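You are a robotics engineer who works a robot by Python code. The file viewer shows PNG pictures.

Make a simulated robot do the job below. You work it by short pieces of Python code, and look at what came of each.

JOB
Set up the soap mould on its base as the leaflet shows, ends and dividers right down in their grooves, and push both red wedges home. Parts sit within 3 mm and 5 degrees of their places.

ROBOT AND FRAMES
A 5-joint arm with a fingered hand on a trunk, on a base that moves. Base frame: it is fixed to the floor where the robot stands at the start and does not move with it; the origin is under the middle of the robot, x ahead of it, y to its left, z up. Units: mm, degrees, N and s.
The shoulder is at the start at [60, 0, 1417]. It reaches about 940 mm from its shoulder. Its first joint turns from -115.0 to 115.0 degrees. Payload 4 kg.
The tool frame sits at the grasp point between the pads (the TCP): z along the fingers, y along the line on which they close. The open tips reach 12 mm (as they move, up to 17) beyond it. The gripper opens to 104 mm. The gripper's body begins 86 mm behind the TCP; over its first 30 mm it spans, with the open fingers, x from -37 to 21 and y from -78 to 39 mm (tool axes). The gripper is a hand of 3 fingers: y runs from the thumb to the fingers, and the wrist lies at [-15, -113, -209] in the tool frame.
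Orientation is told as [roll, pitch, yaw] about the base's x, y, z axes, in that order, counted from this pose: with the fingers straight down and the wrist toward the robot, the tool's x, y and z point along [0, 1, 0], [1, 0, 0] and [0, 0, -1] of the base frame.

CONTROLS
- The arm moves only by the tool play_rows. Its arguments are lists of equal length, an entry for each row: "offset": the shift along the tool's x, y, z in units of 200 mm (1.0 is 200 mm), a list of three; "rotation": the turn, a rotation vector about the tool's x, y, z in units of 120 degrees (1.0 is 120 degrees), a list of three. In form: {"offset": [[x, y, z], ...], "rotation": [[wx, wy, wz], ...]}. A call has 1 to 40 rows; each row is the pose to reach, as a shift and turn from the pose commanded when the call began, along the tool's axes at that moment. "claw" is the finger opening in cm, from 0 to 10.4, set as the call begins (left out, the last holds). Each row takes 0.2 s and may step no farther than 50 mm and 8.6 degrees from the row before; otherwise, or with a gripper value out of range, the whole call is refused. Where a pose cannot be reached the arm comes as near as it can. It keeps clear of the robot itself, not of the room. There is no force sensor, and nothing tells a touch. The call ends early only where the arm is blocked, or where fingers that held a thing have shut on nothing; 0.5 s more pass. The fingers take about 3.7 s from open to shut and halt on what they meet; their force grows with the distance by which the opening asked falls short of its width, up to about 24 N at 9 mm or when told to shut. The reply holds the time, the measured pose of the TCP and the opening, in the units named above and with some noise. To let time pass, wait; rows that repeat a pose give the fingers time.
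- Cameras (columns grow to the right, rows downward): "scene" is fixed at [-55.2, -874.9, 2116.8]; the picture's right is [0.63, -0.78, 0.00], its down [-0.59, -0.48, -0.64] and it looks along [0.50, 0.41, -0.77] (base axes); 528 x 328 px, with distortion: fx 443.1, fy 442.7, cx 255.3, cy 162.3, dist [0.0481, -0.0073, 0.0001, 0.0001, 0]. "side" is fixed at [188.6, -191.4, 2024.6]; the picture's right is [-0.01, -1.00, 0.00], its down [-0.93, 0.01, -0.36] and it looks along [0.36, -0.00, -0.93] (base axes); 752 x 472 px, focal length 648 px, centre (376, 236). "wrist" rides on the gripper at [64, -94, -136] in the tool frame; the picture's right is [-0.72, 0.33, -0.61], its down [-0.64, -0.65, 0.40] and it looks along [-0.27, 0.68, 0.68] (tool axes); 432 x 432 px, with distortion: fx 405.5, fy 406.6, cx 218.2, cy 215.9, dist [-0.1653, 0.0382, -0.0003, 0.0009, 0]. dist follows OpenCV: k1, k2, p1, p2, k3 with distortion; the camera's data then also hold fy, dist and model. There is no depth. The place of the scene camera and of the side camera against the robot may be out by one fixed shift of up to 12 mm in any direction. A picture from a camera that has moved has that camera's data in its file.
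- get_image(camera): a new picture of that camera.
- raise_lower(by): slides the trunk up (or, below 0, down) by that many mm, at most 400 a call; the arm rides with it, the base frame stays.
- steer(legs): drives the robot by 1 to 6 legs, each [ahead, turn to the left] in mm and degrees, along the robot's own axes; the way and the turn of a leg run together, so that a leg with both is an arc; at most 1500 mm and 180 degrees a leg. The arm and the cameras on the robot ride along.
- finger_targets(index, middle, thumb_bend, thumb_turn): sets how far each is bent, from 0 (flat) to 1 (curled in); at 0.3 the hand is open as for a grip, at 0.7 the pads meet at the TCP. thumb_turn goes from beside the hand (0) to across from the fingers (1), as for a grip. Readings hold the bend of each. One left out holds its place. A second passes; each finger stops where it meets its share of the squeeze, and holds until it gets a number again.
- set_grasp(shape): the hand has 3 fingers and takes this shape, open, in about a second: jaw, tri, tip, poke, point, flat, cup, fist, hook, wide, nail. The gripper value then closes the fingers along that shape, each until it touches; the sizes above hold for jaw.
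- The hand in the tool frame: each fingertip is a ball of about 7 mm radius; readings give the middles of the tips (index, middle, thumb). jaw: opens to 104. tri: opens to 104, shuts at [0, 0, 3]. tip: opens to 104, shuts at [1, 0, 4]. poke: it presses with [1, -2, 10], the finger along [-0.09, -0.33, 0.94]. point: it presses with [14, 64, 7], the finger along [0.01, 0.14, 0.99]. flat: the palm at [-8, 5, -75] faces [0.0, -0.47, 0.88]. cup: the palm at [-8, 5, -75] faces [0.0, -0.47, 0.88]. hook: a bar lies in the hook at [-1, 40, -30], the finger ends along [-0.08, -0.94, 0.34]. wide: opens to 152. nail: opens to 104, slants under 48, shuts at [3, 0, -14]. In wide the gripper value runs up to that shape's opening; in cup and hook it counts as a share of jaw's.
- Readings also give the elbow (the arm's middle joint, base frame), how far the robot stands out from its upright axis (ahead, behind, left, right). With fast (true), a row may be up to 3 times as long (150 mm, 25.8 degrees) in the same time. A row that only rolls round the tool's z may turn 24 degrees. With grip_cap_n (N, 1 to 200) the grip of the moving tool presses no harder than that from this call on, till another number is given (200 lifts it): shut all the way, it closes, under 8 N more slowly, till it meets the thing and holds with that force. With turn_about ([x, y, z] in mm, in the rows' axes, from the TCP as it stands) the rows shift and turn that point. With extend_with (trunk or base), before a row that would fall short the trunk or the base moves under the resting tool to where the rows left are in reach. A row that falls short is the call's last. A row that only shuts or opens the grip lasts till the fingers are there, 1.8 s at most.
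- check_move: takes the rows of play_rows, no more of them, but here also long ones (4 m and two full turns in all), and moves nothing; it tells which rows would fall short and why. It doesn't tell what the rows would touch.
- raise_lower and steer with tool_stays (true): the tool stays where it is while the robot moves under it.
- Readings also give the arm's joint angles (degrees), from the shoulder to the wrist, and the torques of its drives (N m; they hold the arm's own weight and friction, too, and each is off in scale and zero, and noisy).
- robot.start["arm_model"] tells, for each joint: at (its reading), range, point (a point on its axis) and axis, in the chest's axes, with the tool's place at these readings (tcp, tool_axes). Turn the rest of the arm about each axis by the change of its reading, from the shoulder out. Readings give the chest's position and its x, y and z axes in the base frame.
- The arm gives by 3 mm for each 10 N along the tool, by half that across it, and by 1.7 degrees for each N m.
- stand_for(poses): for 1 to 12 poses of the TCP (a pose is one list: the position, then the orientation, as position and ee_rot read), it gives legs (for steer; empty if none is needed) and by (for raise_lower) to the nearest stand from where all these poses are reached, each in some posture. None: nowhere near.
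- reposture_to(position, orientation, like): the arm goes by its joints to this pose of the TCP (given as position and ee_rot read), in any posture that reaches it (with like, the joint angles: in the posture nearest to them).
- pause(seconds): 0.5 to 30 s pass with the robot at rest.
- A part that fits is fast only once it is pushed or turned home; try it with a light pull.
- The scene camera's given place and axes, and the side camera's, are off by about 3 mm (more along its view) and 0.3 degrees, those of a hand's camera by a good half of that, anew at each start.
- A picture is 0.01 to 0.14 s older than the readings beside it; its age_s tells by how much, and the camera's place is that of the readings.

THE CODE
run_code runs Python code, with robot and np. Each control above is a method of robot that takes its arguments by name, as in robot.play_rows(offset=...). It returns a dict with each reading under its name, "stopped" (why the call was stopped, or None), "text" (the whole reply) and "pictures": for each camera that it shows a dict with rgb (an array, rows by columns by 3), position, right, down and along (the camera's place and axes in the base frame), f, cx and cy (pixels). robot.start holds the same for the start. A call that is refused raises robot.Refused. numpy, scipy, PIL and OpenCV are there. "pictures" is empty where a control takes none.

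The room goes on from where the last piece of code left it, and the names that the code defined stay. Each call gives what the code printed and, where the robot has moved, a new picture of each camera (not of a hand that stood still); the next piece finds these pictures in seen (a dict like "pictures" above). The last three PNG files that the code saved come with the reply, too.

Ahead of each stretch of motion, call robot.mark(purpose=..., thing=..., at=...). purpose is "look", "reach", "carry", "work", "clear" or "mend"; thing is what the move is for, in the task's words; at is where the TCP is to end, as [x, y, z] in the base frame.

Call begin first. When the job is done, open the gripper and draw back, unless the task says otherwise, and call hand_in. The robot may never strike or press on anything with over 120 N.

Request:
begin()

```text
The code runs in /workdir/runs/start0.
time: 0.0
position: [343.4, 27.1, 954.8]
ee_rot: [3.3, -28.0, -0.7]
grip_width: 104.0
shape: jaw
bend: [0.3, 0.3, 0.3, 0.97]
fingertips: [[6.4, 58.6, 2.6], [-11.5, 58.9, 3.9], [-0.1, -59.0, 2.1]]
joint angles: [-2.2, 96.4, 0.0, 133.6, 0.0, -115.2, 3.2]
joint torques: [-0.58, -13.11, -0.24, 4.02, -0.12, -0.96, 0.13]
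elbow: [389.1, 11.3, 1340.7]
trunk travel left (down, up): [-930.0, 60.0]
robot x, y, heading: [1.4, -1.8, 0.1]
stands out: [465.0, 286.0, 326.0, 326.0]
chest position: [-0.4, 0.4, 1417.2]
chest axes: [[1.0, 0.0, 0.0], [0.0, 1.0, -0.0001], [0.0, 0.0001, 1.0]]
at 0 s; pictures: scene, wrist, side
```

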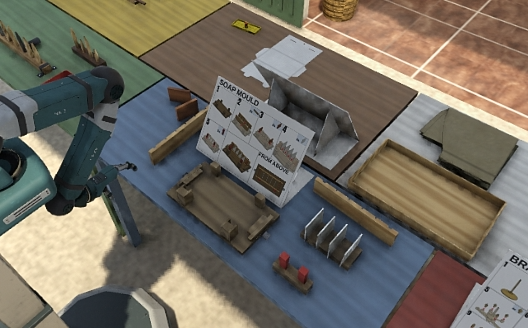

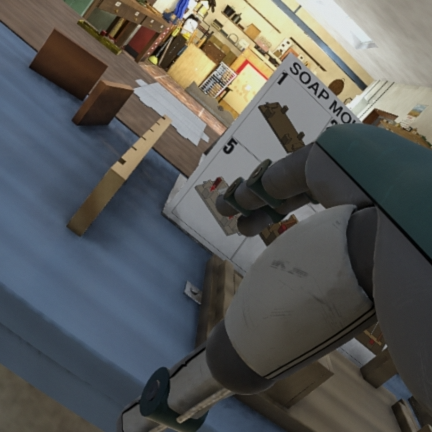

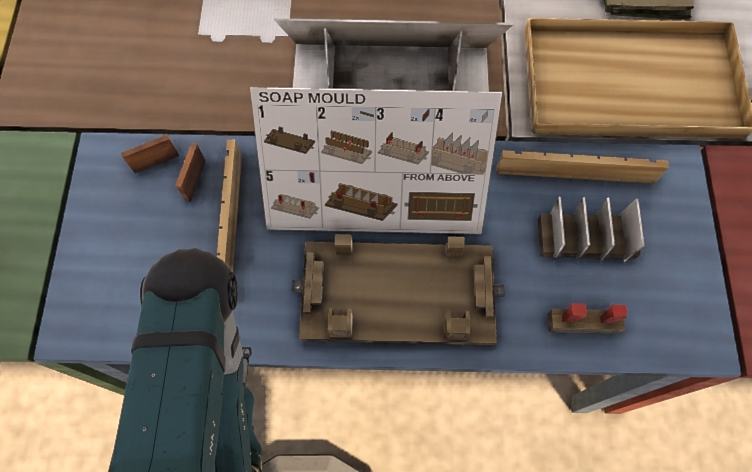

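```python
from PIL import Image
import cv2, json
print(robot.start.keys())
print(robot.start['arm_model'])
def save(a,name,box=None,s=4):
    if box is not None: a=a[box[1]:box[3],box[0]:box[2]]
    Image.fromarray(cv2.resize(a,None,fx=s,fy=s,interpolation=cv2.INTER_CUBIC)).save(name)
P=robot.start['pictures']
for k in P: print(k,{a:b for a,b in P[k].items() if a!='rgb'})
r=robot.get_image(camera='side'); print(r['text'])
ims=[robot.get_image(camera='side')['pictures']['side']['rgb'].astype(float) for i in range(12)]
print(np.std(ims,axis=0).mean())
side0=np.clip(np.mean(ims,0),0,255).astype(np.uint8)
save(side0,'a.png',(240,80,510,240),6)
save(side0,'b.png',(280,220,520,360),6)
save(side0,'c.png',(480,130,700,350),6)
```

```text
dict_keys(['stopped', 'text', 'time', 'position', 'ee_rot', 'grip_width', 'shape', 'bend', 'fingertips', 'joint angles', 'joint torques', 'elbow', 'trunk travel left (down, up)', 'robot x, y, heading', 'stands out', 'chest position', 'chest axes', 'pictures', 'arm_model'])
{'at': [-2.21, 96.39, 0.0, 133.56, 0.0, -115.17, 3.17], 'range': [[-112.0, 112.0], [-18.0, 155.0], [0.0, 0.0], [2.0, 147.0], [0.0, 0.0], [-115.0, 115.0], [-172.0, 172.0]], 'point': [[60.0, -0.1, -99.9], [60.0, -0.1, 0.1], [161.1, 3.8, -11.3], [392.8, 12.7, -74.8], [330.0, 10.3, -176.4], [145.6, 3.2, -331.6], [209.1, 5.7, -361.0]], 'axis': [[0.0, 0.0001, -1.0], [-0.0386, 0.9993, 0.0001], [0.0, 0.0, 0.0], [-0.0386, 0.9993, 0.0001], [0.0, 0.0, 0.0], [-0.0386, 0.9993, 0.0001], [0.9072, 0.0351, -0.4192]], 'slides': [False, False, False, False, False, False, False], 'tcp': [344.1, 27.9, -461.5], 'tool_axes': [[-0.0154, 0.9986, 0.0503], [0.8817, -0.0102, 0.4717], [0.4715, 0.0516, -0.8803]]}
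scene {'position': array([ -55.2, -874.9, 2116.8]), 'right': array([ 0.632, -0.775,  0.   ]), 'down': array([-0.5933, -0.4839, -0.6433]), 'along': array([ 0.4985,  0.4066, -0.7656]), 'f': 443.1, 'cx': 255.3, 'cy': 162.3, 'fy': 442.7, 'dist': array([ 0.0481, -0.0073,  0.0001,  0.0001,  0.    ]), 'model': 'radial', 'age_s': 0.069}
wrist {'position': array([ 195.2,   86.1, 1033.8]), 'right': array([ 0.0085, -0.7526,  0.6584]), 'down': array([-0.3765, -0.6124, -0.6951]), 'along': array([ 0.9263, -0.242 , -0.2886]), 'f': 405.5, 'cx': 218.2, 'cy': 215.9, 'fy': 406.6, 'dist': array([-0.1653,  0.0382, -0.0003,  0.0009,  0.    ]), 'model': 'radial', 'age_s': 0.043}
side {'position': array([ 188.6, -191.4, 2024.6]), 'right': array([-0.0097, -1.    ,  0.    ]), 'down': array([-0.9326,  0.009 , -0.3608]), 'along': array([ 0.3608, -0.0035, -0.9327]), 'f': 648.4, 'cx': 376.0, 'cy': 236.0, 'age_s': 0.061}
taken
0.7492472002808815
at 0 s; pictures: a.png, b.png, c.png
```

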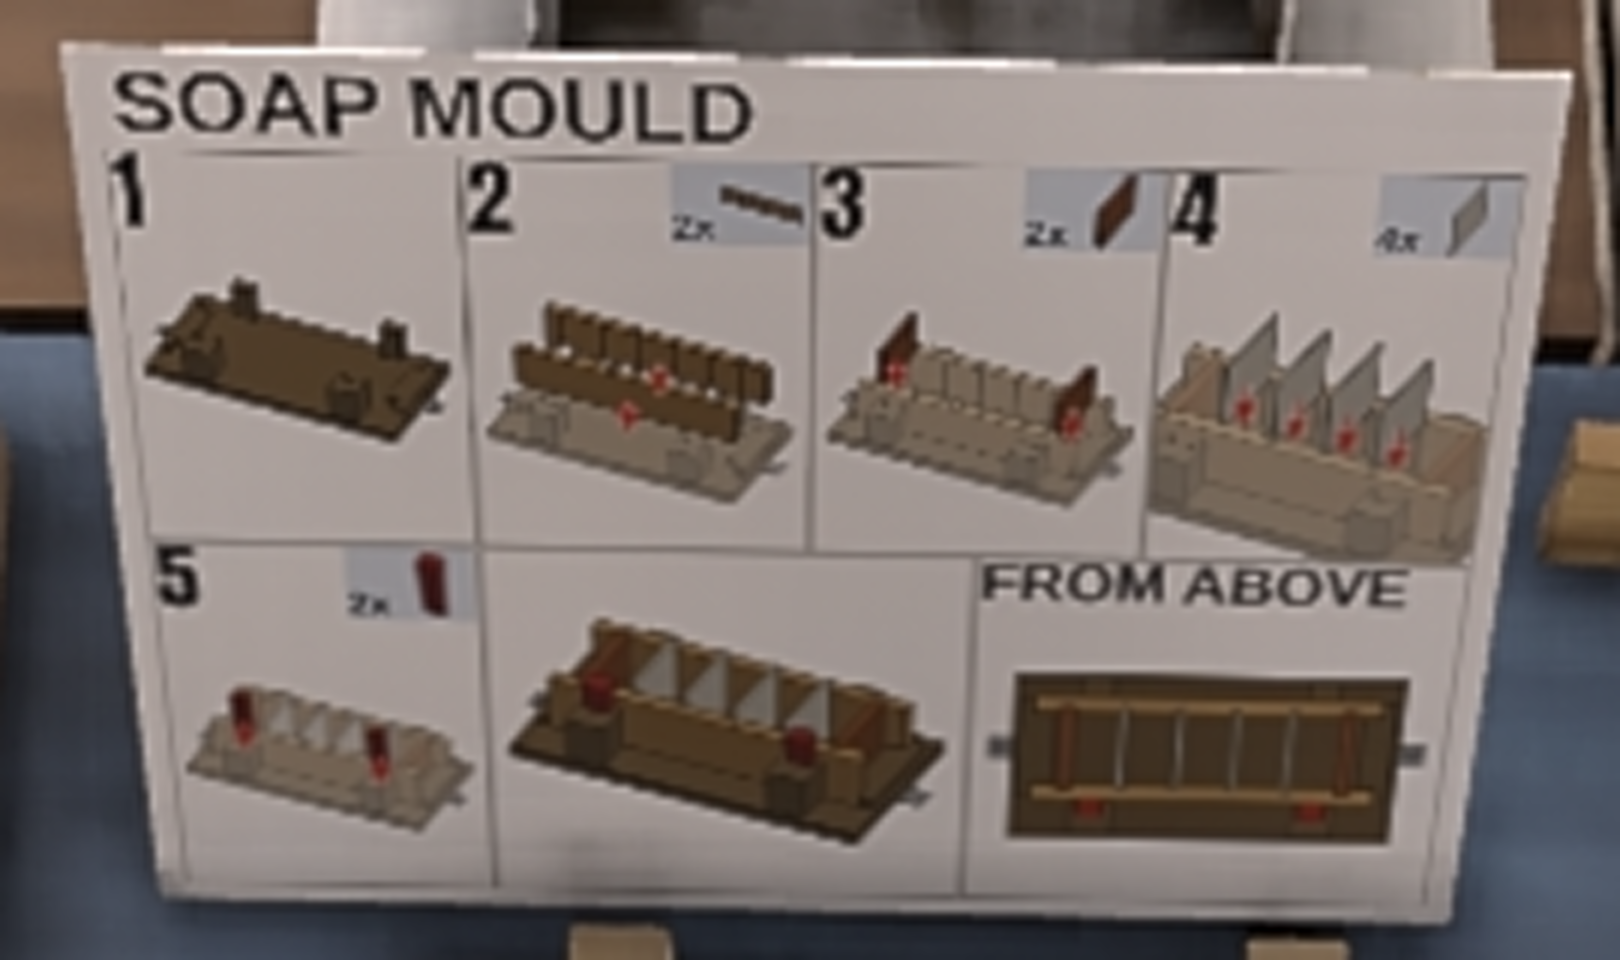

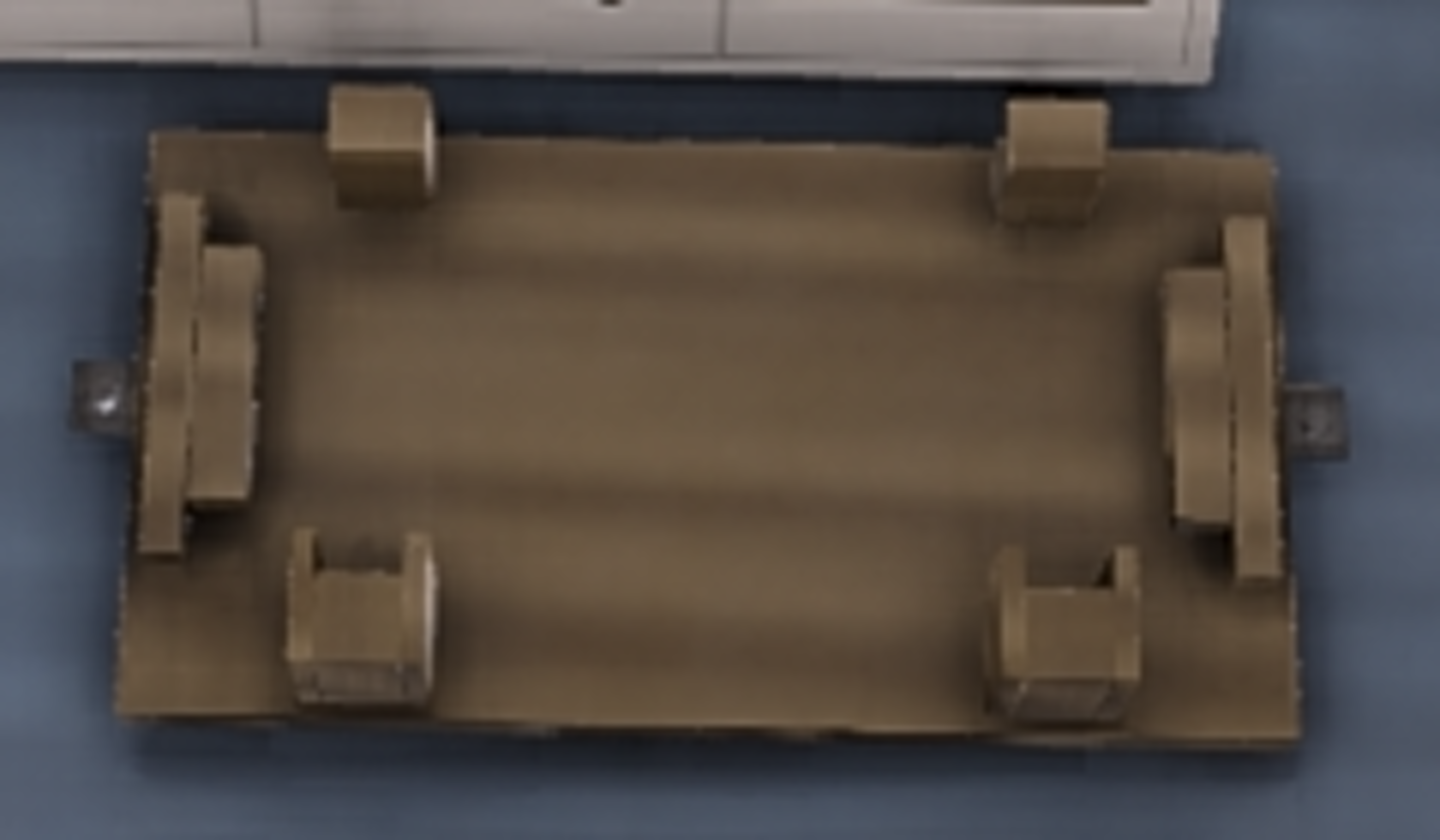

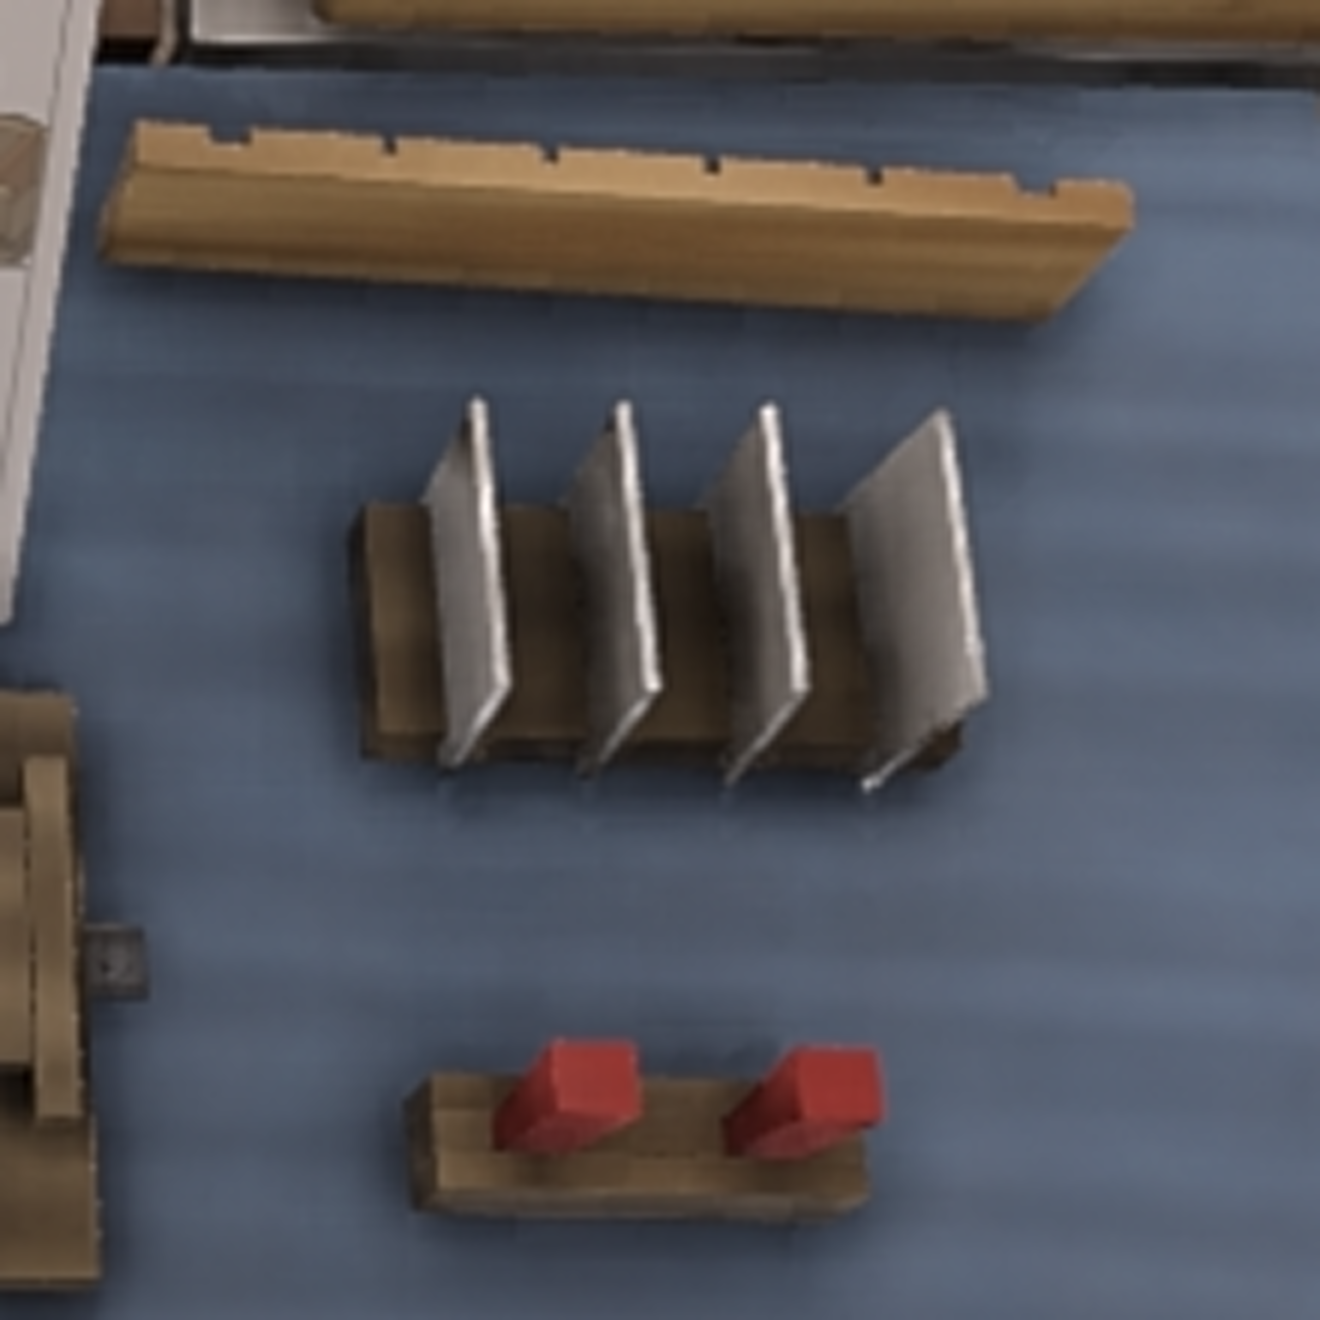

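```python
def avg(cam,n=10):
    ps=[robot.get_image(camera=cam)['pictures'][cam] for i in range(n)]
    p=dict(ps[-1]); p['rgb']=np.clip(np.mean([q['rgb'].astype(float) for q in ps],0)+.5,0,255).astype(np.uint8)
    for k in ['position','right','down','along']: p[k]=np.mean([q[k] for q in ps],0)
    return p
S0=avg('side');C0=avg('scene');W0=avg('wrist')
save(S0['rgb'],'a.png',(110,120,270,290),7)
save(C0['rgb'],'b.png',(140,70,310,270),7)
save(C0['rgb'],'c.png',(260,160,410,305),8)
```

```text
at 0 s; pictures: a.png, b.png, c.png
```

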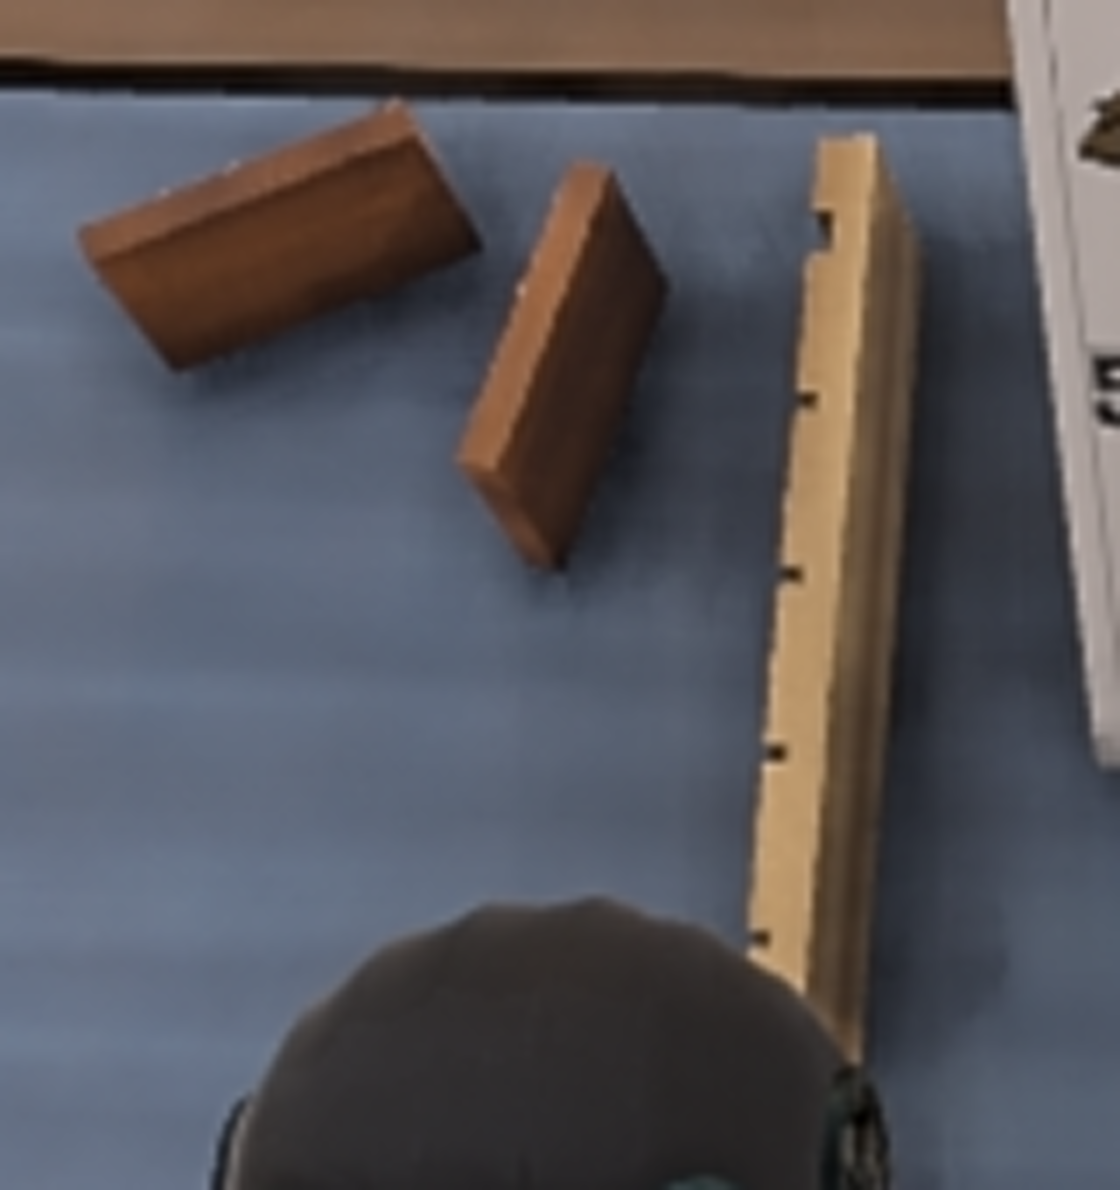

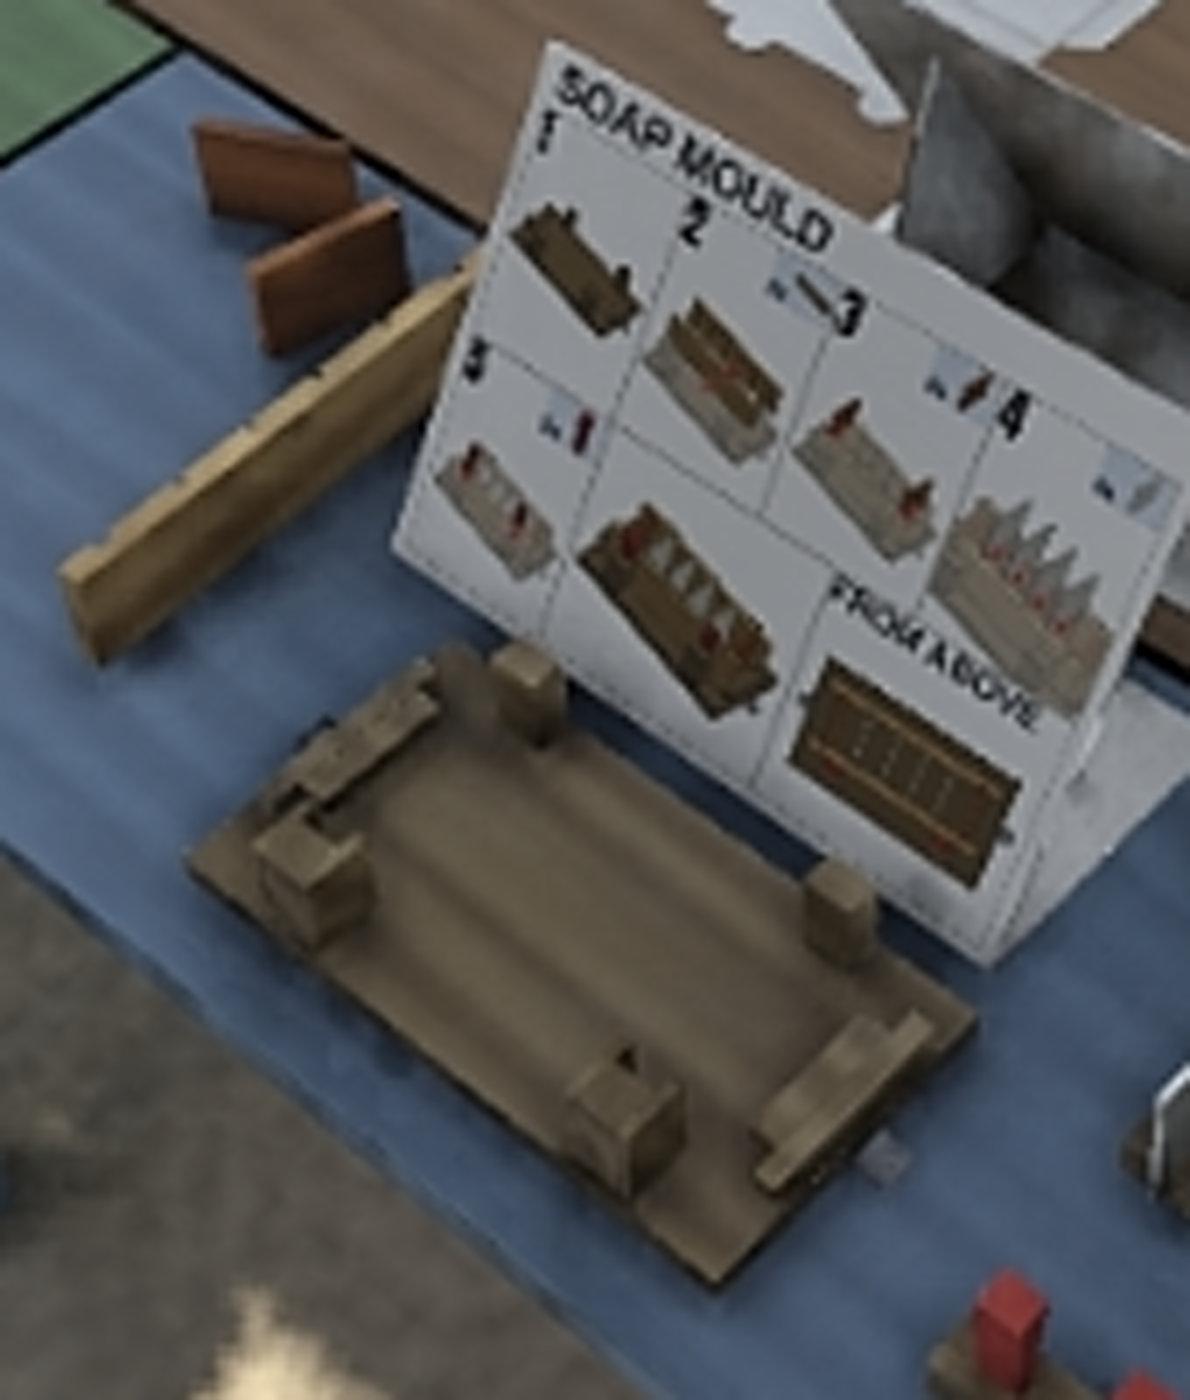

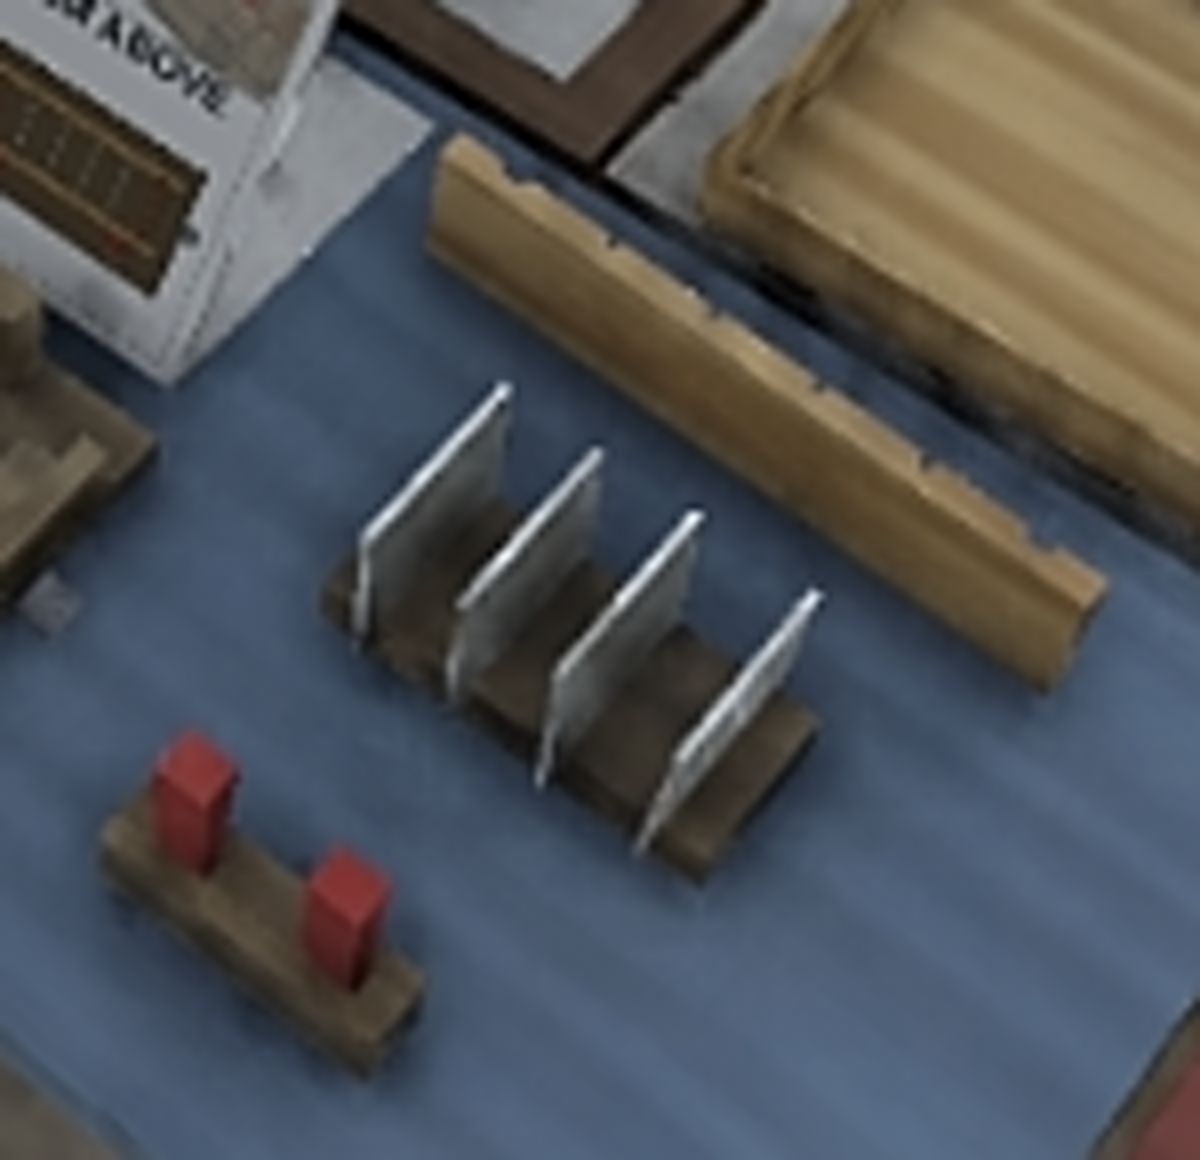

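```python
save(W0['rgb'],'a.png',None,3)
save(W0['rgb'],'b.png',(10,10,250,250),5)
print(W0)
```

```text
{'position': array([ 195.2,   86.1, 1033.8]), 'right': array([ 0.0085, -0.7526,  0.6584]), 'down': array([-0.3765, -0.6124, -0.6951]), 'along': array([ 0.9263, -0.242 , -0.2886]), 'f': 405.5, 'cx': 218.2, 'cy': 215.9, 'fy': 406.6, 'dist': array([-0.1653,  0.0382, -0.0003,  0.0009,  0.    ]), 'model': 'radial', 'age_s': 0.043, 'rgb': array([[[104,  89,  77],
        [104,  89,  78],
        [104,  89,  77],
        ...,
        [147, 144, 133],
        [147, 143, 133],
        [147, 142, 133]],

       [[105,  91,  79],
        [104,  90,  78],
        [104,  90,  78],
        ...,
        [147, 143, 134],
        [147, 143, 133],
        [147, 142, 133]],

       [[109,  95,  83],
        [107,  92,  81],
        [105,  91,  80],
        ...,
        [146, 142, 132],
        [147, 143, 133],
        [146, 142, 132]],

       ...,

       [[ 80,  76,  66],
        [ 80,  75,  66],
        [ 80,  76,  67],
        ...,
        [ 54,  48,  34],
        [ 85,  81,  67],
        [114, 111,  97]],

       [[ 80,  76,  66],
        [ 79,  75,  65],
        [ 80,  75,  66],
        ...,
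        [ 48,  41,  28],
        [ 67,  61,  48],
        [101,  97,  83]],

       [[ 80,  75,  66],
        [ 80,  75,  66],
        [ 80,  75,  66],
        ...,
        [ 49,  41,  29],
        [ 54,  47,  34],
        [ 80,  75,  62]]], shape=(432, 432, 3), dtype=uint8)}
at 0 s; pictures: a.png, b.png
```

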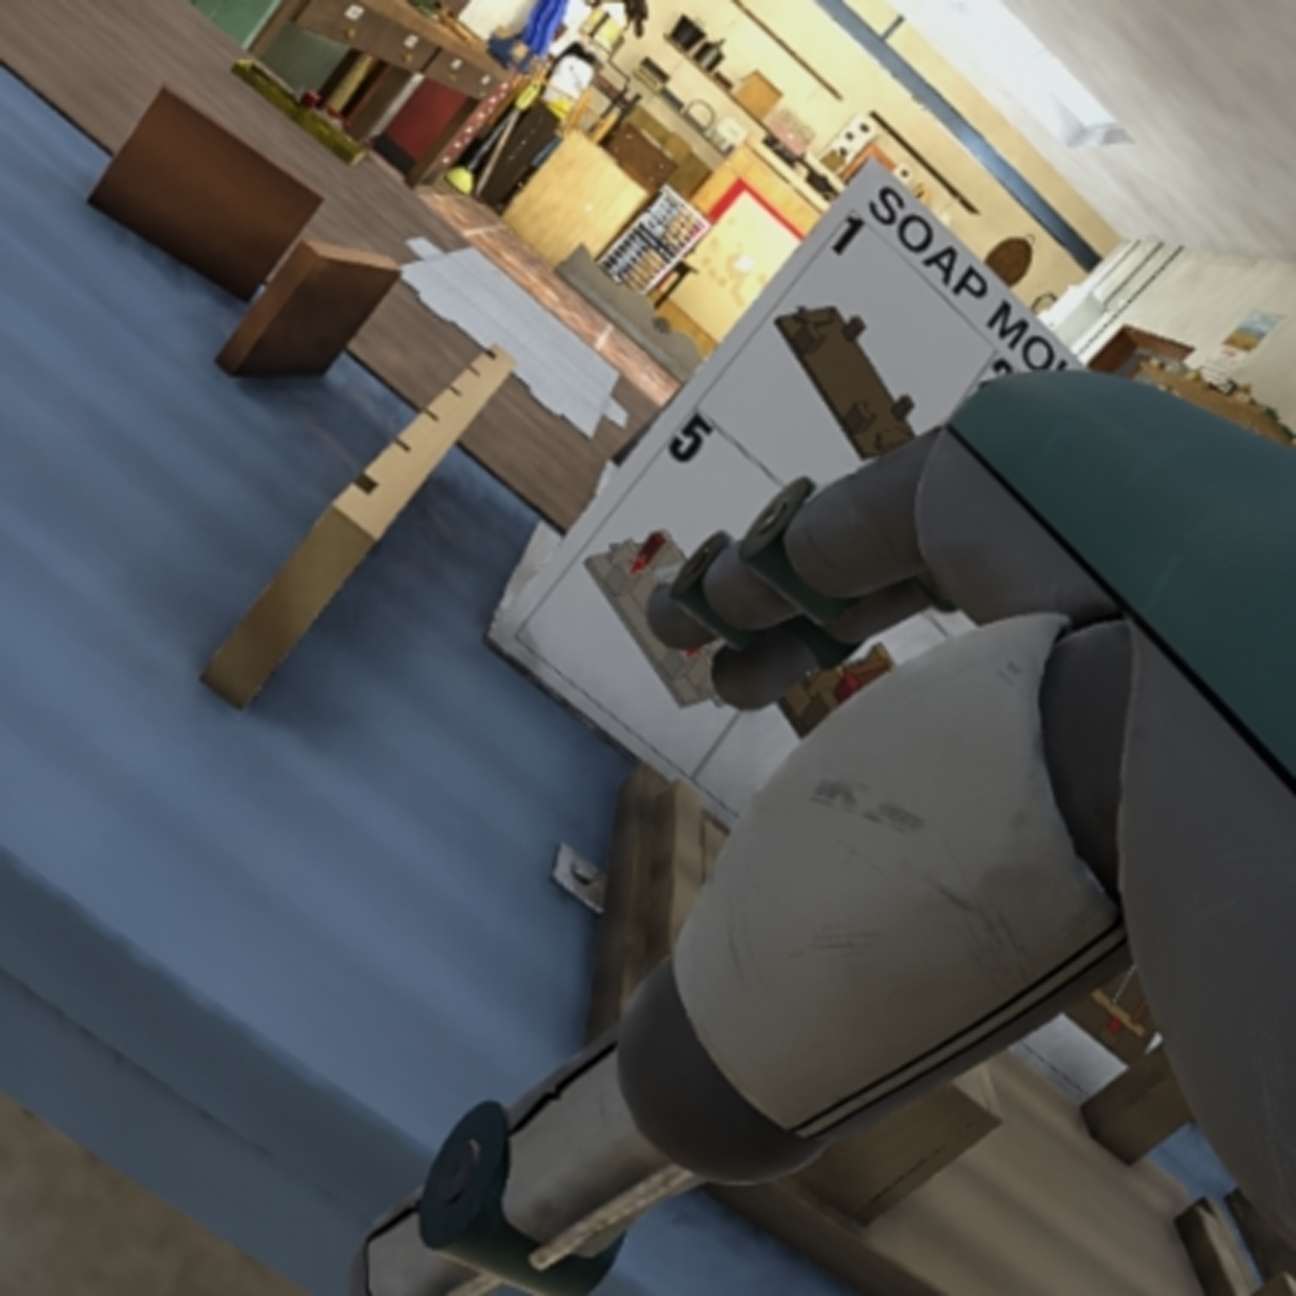

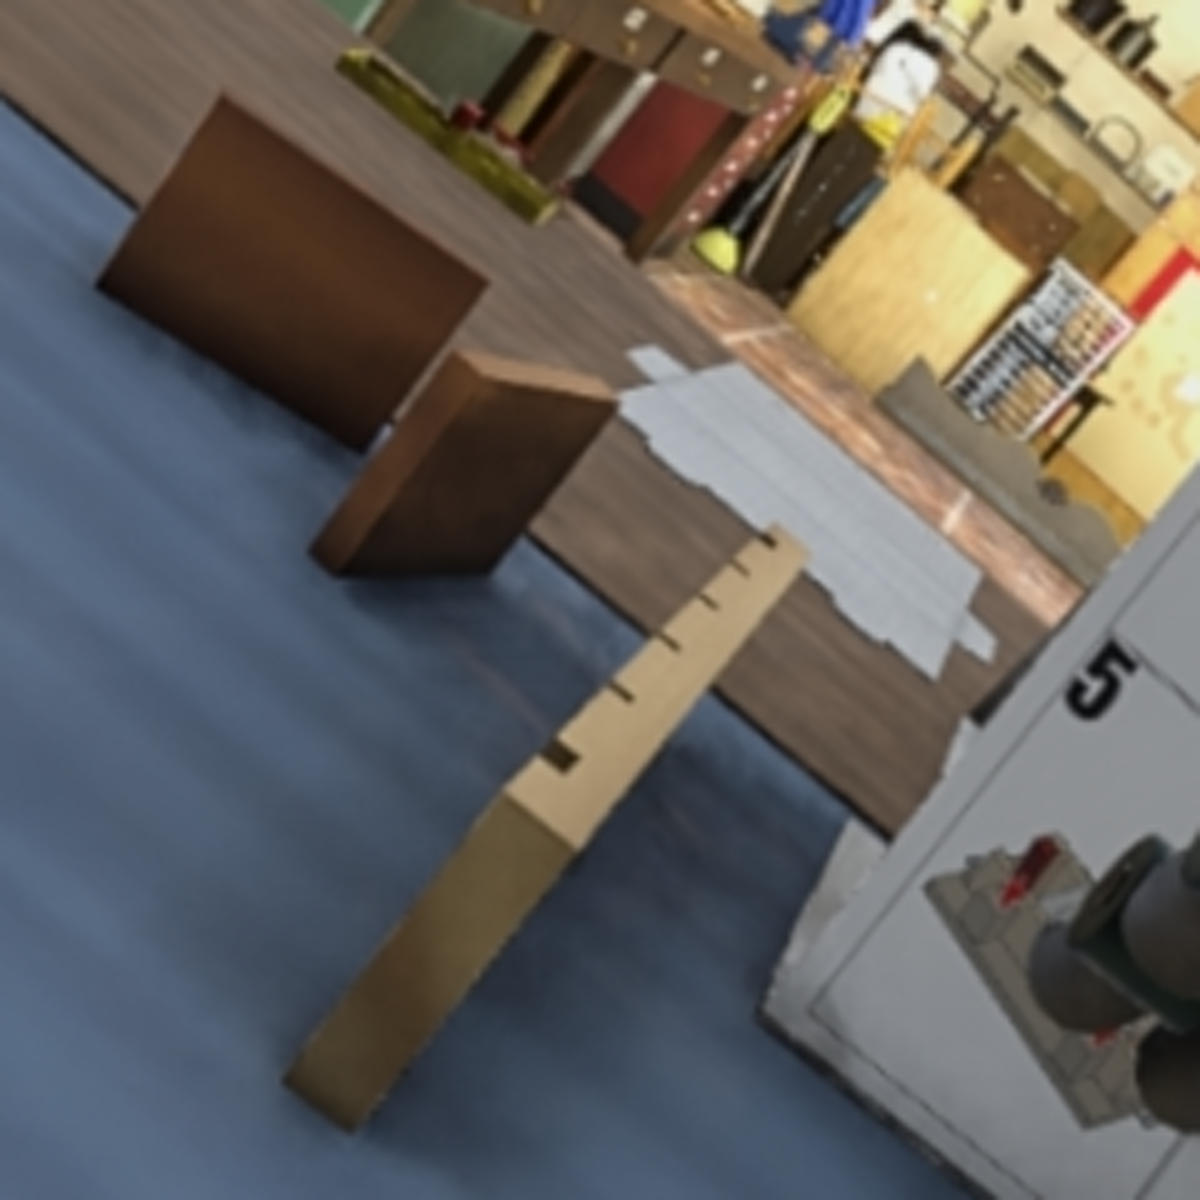

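```python
from scipy.spatial.transform import Rotation as Rot
from scipy.optimize import least_squares
np.set_printoptions(precision=2,suppress=True,linewidth=160)
def camR(c):
    M=np.array([c['right'],c['down'],c['along']]).T
    u,_,v=np.linalg.svd(M); return u@v
def KD(c): return np.array([[c['f'],0,c['cx']],[0,c.get('fy',c['f']),c['cy']],[0,0,1.]]), np.array(c.get('dist',np.zeros(5)),float)
def proj(c,X):
    X=np.atleast_2d(np.array(X,float)); Y=(X-c['position'])@camR(c); K,D=KD(c)
    x=Y[:,0]/Y[:,2];y=Y[:,1]/Y[:,2];r=x*x+y*y;k=1+D[0]*r+D[1]*r*r
    xd=x*k+2*D[2]*x*y+D[3]*(r+2*x*x); yd=y*k+D[2]*(r+2*y*y)+2*D[3]*x*y
    return np.c_[K[0,0]*xd+K[0,2],K[1,1]*yd+K[1,2]]
def ray(c,uv):
    K,D=KD(c); p=cv2.undistortPointsIter(np.array(uv,float).reshape(1,1,2),K,D,None,None,(3,50,1e-9)).ravel()
    d=camR(c)@np.array([p[0],p[1],1]); return d/np.linalg.norm(d)
def onz(c,uv,z):
    d=ray(c,uv); return c['position']+d*(z-c['position'][2])/d[2]
def tri(obs):
    A=np.zeros((3,3));b=np.zeros(3)
    for c,uv in obs:
        d=ray(c,uv);M=np.eye(3)-np.outer(d,d);A+=M;b+=M@c['position']
    X=np.linalg.solve(A,b)
    r=least_squares(lambda X:np.concatenate([proj(c,X)[0]-uv for c,uv in obs]),X)
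    return r.x,r.fun
def Z(x0,y0,s): return lambda u,v: np.array([x0+(u+.5)/s-.5,y0+(v+.5)/s-.5])
sa=Z(110,120,7);wb=Z(10,10,5);cb=Z(140,70,7);sl=Z(240,80,6);wa=Z(0,0,3);sb=Z(280,220,6);sc=Z(480,130,6);cc=Z(260,160,8)
OB={
'A_tfl':dict(S0=sa(97,262),W0=wb(222,93),C0=cb(193,130)),
'A_tfr':dict(S0=sa(415,132),W0=wb(488,284),C0=cb(349,153)),
'A_bfl':dict(S0=sa(178,372),W0=wb(97,286),C0=cb(213,213)),
'B_tnr':dict(S0=sa(494,472),W0=wb(482,375),C0=cb(258,277)),
'B_tnl':dict(S0=sa(459,462),W0=wb(455,351)),
'B_tfr':dict(S0=sa(610,168),W0=wb(618,402),C0=cb(400,208)),
'B_bnr':dict(S0=sa(562,574),W0=wb(335,576),C0=cb(272,358)),
'B_bfr':dict(S0=sa(668,285),W0=wb(492,572)),
'L_tnl':dict(W0=wb(504,791),C0=cb(60,570)),
'L_tnr':dict(W0=wb(578,850),C0=cb(76,586)),
'L_bnr':dict(W0=wb(353,1134),C0=cb(100,666)),
'L_tfl':dict(W0=wb(775,522),S0=sa(820,135)),
'L_tfr':dict(W0=wb(812,553),S0=sa(876,135)),
'lf_tl':dict(W0=wa(873,156),S0=sl(62,45),C0=cb(551,42)),
'lf_bl':dict(W0=wa(486,636),S0=sl(162,897),C0=cb(391,548)),
'lf_br':dict(S0=sl(1450,920),C0=cb(988,968)),
'b_nl':dict(S0=sb(116,712),C0=cb(186,860)),
'b_nr':dict(S0=sb(1300,738),C0=cb(716,1278)),
'b_fr':dict(S0=sb(1275,155),C0=cb(977,1015)),
'screwL':dict(S0=sb(105,400),W0=wa(583,877)),
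'screwR':dict(S0=sb(1315,424),C0=cb(882,1158)),
'R_tfl':dict(S0=sc(137,121),C0=cc(462,133)),
'R_tnl':dict(S0=sc(135,163),C0=cc(440,155)),
'R_bnl':dict(S0=sc(101,258),C0=cc(427,247)),
'R_tfr':dict(S0=sc(1130,183),C0=cc(1109,580)),
'R_tnr':dict(S0=sc(1135,226),C0=cc(1087,607)),
'R_bnr':dict(S0=sc(1044,322),C0=cc(1046,692)),
'D1_f':dict(S0=sc(477,399),C0=cc(506,385)),
'D1_n':dict(S0=sc(505,688),C0=cc(364,540)),
'D2_f':dict(S0=sc(623,402),C0=cc(598,451)),
'D2_n':dict(S0=sc(655,690),C0=cc(461,605)),
'D3_f':dict(S0=sc(767,405),C0=cc(698,513)),
'D3_n':dict(S0=sc(802,690),C0=cc(559,677)),
'D4_f':dict(S0=sc(942,410),C0=cc(817,593)),
'D4_n':dict(S0=sc(983,697),C0=cc(680,760)),
'W1_fl':dict(S0=sc(555,1040),C0=cc(192,731)),
'W1_fr':dict(S0=sc(634,1042),C0=cc(238,768)),
'W1_nr':dict(S0=sc(641,1113),C0=cc(203,803)),
'W2_fl':dict(S0=sc(797,1047),C0=cc(343,845)),
'W2_fr':dict(S0=sc(877,1049),C0=cc(391,883)),
'W2_nr':dict(S0=sc(885,1121),C0=cc(355,920)),
}
CAM=dict(S0=S0,W0=W0,C0=C0)
for k,o in OB.items():
    X,r=tri([(CAM[c],uv) for c,uv in o.items()]); print(k,list(o),X,r)
```

```text
A_tfl ['S0', 'W0', 'C0'] [791.83 293.25 909.6 ] [-0.67 -1.5   0.46  0.28 -2.11  3.16]
A_tfr ['S0', 'W0', 'C0'] [833.72 208.84 908.12] [ 0.05 -1.88  0.14 -0.15 -2.37  3.62]
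A_bfl ['S0', 'W0', 'C0'] [793.01 293.47 841.43] [-0.07 -1.76  0.18 -0.13 -2.24  3.54]
B_tnr ['S0', 'W0', 'C0'] [727.21 175.69 909.68] [ 0.06 -1.88  0.15 -0.03 -2.64  3.22]
B_tnl ['S0', 'W0'] [726.15 184.88 910.12] [ 0.09 -0.   -0.04 -0.05]
B_tfr ['S0', 'W0', 'C0'] [821.2  153.88 908.25] [-0.38 -1.69  0.32  0.14 -2.08  3.16]
B_bnr ['S0', 'W0', 'C0'] [727.56 175.78 841.76] [-0.12 -1.86  0.19 -0.21 -2.2   3.86]
B_bfr ['S0', 'W0'] [815.17 152.56 843.06] [-0.05 -0.    0.02  0.03]
L_tnl ['W0', 'C0'] [525.9   98.14 903.46] [-0.04 -0.42  0.7   1.66]
L_tnr ['W0', 'C0'] [522.63  82.16 904.77] [-0.04 -0.44  0.68  1.76]
L_bnr ['W0', 'C0'] [522.58  82.16 834.02] [-0.03 -0.69  0.66  2.75]
L_tfl ['W0', 'S0'] [826.49  94.85 909.89] [ 0.07  0.1  -0.16 -0.02]
L_tfr ['W0', 'S0'] [826.45  79.73 909.88] [ 0.19  0.29 -0.42 -0.06]
lf_tl ['W0', 'S0', 'C0'] [ 816.62   13.88 1104.32] [ 0.29  0.16 -0.32 -1.68 -1.91  3.16]
lf_bl ['W0', 'S0', 'C0'] [665.77  19.68 844.81] [ 0.35  0.12 -0.56 -1.97 -2.22  3.38]
lf_br ['S0', 'C0'] [ 648.5  -400.57  857.7 ] [ 0.51 -1.97 -2.72  2.33]
b_nl ['S0', 'C0'] [443.13 -55.89 868.2 ] [ 0.61 -1.89 -3.21  1.98]
b_nr ['S0', 'C0'] [ 431.57 -410.73  871.94] [ 0.66 -2.2  -3.25  2.26]
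b_fr ['S0', 'C0'] [ 617.84 -417.22  869.72] [ 0.5  -1.88 -2.61  2.19]
screwL ['S0', 'W0'] [545.85 -42.8  845.07] [-1.34 -0.77  0.4   0.73]
screwR ['S0', 'C0'] [ 533.17 -425.61  857.51] [ 0.59 -2.09 -2.97  2.29]
R_tfl ['S0', 'C0'] [ 797.24 -442.46  917.56] [ 0.45 -1.97 -2.55  2.58]
R_tnl ['S0', 'C0'] [ 783.12 -441.08  915.44] [ 0.45 -1.95 -2.54  2.54]
R_bnl ['S0', 'C0'] [ 782.73 -441.65  849.55] [ 0.49 -2.05 -2.67  2.58]
R_tfr ['S0', 'C0'] [ 773.05 -759.18  916.48] [ 0.51 -2.31 -2.65  2.83]
R_tnr ['S0', 'C0'] [ 757.68 -758.27  916.09] [ 0.5  -2.24 -2.58  2.72]
R_bnr ['S0', 'C0'] [ 757.94 -757.05  847.  ] [ 0.56 -2.47 -2.85  2.91]
D1_f ['S0', 'C0'] [ 688.61 -534.63  937.84] [ 0.49 -2.02 -2.62  2.5 ]
D1_n ['S0', 'C0'] [ 593.44 -532.08  939.18] [ 0.54 -2.11 -2.82  2.46]
D2_f ['S0', 'C0'] [ 687.35 -579.63  936.76] [ 0.45 -1.87 -2.38  2.29]
D2_n ['S0', 'C0'] [ 592.74 -576.87  938.99] [ 0.58 -2.26 -2.97  2.62]
D3_f ['S0', 'C0'] [ 687.1  -624.48  935.42] [ 0.51 -2.15 -2.69  2.62]
D3_n ['S0', 'C0'] [ 593.27 -621.88  935.68] [ 0.54 -2.11 -2.72  2.43]
D4_f ['S0', 'C0'] [ 685.07 -678.13  935.39] [ 0.53 -2.24 -2.73  2.69]
D4_n ['S0', 'C0'] [ 590.45 -675.14  937.22] [ 0.6  -2.38 -3.    2.71]
W1_fl ['S0', 'C0'] [ 483.05 -531.75  946.84] [ 0.59 -2.13 -2.96  2.32]
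W1_fr ['S0', 'C0'] [ 481.95 -554.01  947.4 ] [ 0.57 -2.05 -2.82  2.22]
W1_nr ['S0', 'C0'] [ 460.93 -552.81  949.47] [ 0.62 -2.22 -3.09  2.38]
W2_fl ['S0', 'C0'] [ 480.67 -600.87  946.53] [ 0.62 -2.28 -3.07  2.45]
W2_fr ['S0', 'C0'] [ 479.33 -623.02  947.98] [ 0.6  -2.2  -2.94  2.36]
W2_nr ['S0', 'C0'] [ 458.04 -621.44  950.09] [ 0.65 -2.36 -3.18  2.5 ]
at 0 s; pictures: none, as the robot has not moved
```

```python
def adj(c,d):
    c=dict(c); R=Rot.from_rotvec(np.radians(d[3:6])).as_matrix()@camR(c)
    c['position']=c['position']+d[:3]; c['right'],c['down'],c['along']=R.T; return c
keys=list(OB); X0=np.array([tri([(CAM[c],uv) for c,uv in OB[k].items()])[0] for k in keys])
tab=['A_bfl','B_bnr','B_bfr','L_bnr','R_bnl','R_bnr']; top=['L_tnl','L_tnr','L_tfl','L_tfr','R_tfl','R_tnl','R_tfr','R_tnr']
def res(p):
    cs={n:adj(CAM[n],p[6*i:6*i+6]) for i,n in enumerate(['S0','C0','W0'])}
    X=dict(zip(keys,p[20:].reshape(-1,3))); r=[]
    for k in keys:
        for c,uv in OB[k].items(): r+=list((proj(cs[c],X[k])[0]-uv)/.4)
    r+=list(p[0:3]/7)+list(p[3:6]/.3)+list(p[6:9]/7)+list(p[9:12]/.3)+list(p[12:15]/1.7)+list(p[15:18]/.2)
    r+=[(X[k][2]-p[18])/.3 for k in tab]+[(X[k][2]-p[19])/.3 for k in top]
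    return np.array(r)
s=least_squares(res,np.r_[np.zeros(18),841,910,X0.ravel()],loss='soft_l1')
print(s.x[:18].reshape(3,6),s.x[18:20],np.sqrt(np.mean(s.fun**2)))
for k,X in zip(keys,s.x[20:].reshape(-1,3)): print(k,X)
dS,dC,dW=s.x[:18].reshape(3,6); ZT=s.x[18]
S=adj(S0,dS);C=adj(C0,dC);W=adj(W0,dW)
for uv in [(35,360),(738,376),(80,133),(703,145)]: print('table',onz(S,uv,ZT))
for uv in [(572,412),(607,414),(255,440)]: print('leg',onz(S,uv,0))
save(C0['rgb'],'a.png',None,3); save(S0['rgb'],'b.png',(0,330,752,472),2)
```

```text
[[ 1.77  1.27 -0.37 -0.02 -0.19 -0.02]
 [-3.09  0.06  0.06 -0.12  0.33  0.1 ]
 [ 0.07 -0.08  0.02  0.02 -0.01 -0.  ]] [840.5  908.78] 0.3666687174169404
A_tfl [794.98 294.57 908.85]
A_tfr [836.67 209.53 907.43]
A_bfl [796.05 294.48 840.47]
B_tnr [729.9  176.26 908.98]
B_tnl [732.97 186.15 908.67]
B_tfr [824.06 154.41 907.58]
B_bnr [730.49 176.39 840.51]
B_bfr [823.16 153.69 840.55]
L_tnl [512.31  97.33 908.71]
L_tnr [511.47  82.   908.85]
L_bnr [511.31  81.93 840.5 ]
L_tfl [833.41  95.32 908.78]
L_tfr [833.32  80.1  908.78]
lf_tl [ 818.75   14.04 1104.51]
lf_bl [668.18  19.67 843.78]
lf_br [ 654.65 -400.91  846.4 ]
b_nl [448.86 -52.29 852.09]
b_nr [ 436.15 -411.3   858.28]
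b_fr [ 623.75 -417.73  858.33]
screwL [551.13 -43.98 842.64]
screwR [ 538.54 -426.26  844.91]
R_tfl [ 803.79 -442.95  908.79]
R_tnl [ 788.43 -441.32  908.76]
R_bnl [ 788.99 -442.13  840.5 ]
R_tfr [ 778.31 -761.56  908.79]
R_tnr [ 762.63 -760.51  908.78]
R_bnr [ 762.17 -758.82  840.48]
D1_f [ 694.07 -535.75  929.3 ]
D1_n [ 598.54 -533.36  929.51]
D2_f [ 692.7  -581.06  928.38]
D2_n [ 597.69 -578.46  929.52]
D3_f [ 692.24 -626.15  927.21]
D3_n [ 598.11 -623.79  926.32]
D4_f [ 690.03 -680.11  927.37]
D4_n [ 595.1  -677.39  928.08]
W1_fl [ 487.52 -533.23  935.98]
W1_fr [ 486.36 -555.68  936.62]
W1_nr [ 465.19 -554.5   938.49]
W2_fl [ 484.94 -602.9   935.93]
W2_fr [ 483.54 -625.21  937.46]
W2_nr [ 462.09 -623.66  939.36]
table [416.14 428.89 840.5 ]
table [ 374.47 -846.96  840.5 ]
table [889.82 420.74 840.5 ]
table [ 848.56 -875.51  840.5 ]
leg [ 402.44 -787.13    0.  ]
leg [ 395.5 -892.4    0. ]
leg [330.92 168.78   0.  ]
at 0 s; pictures: a.png, b.png
```

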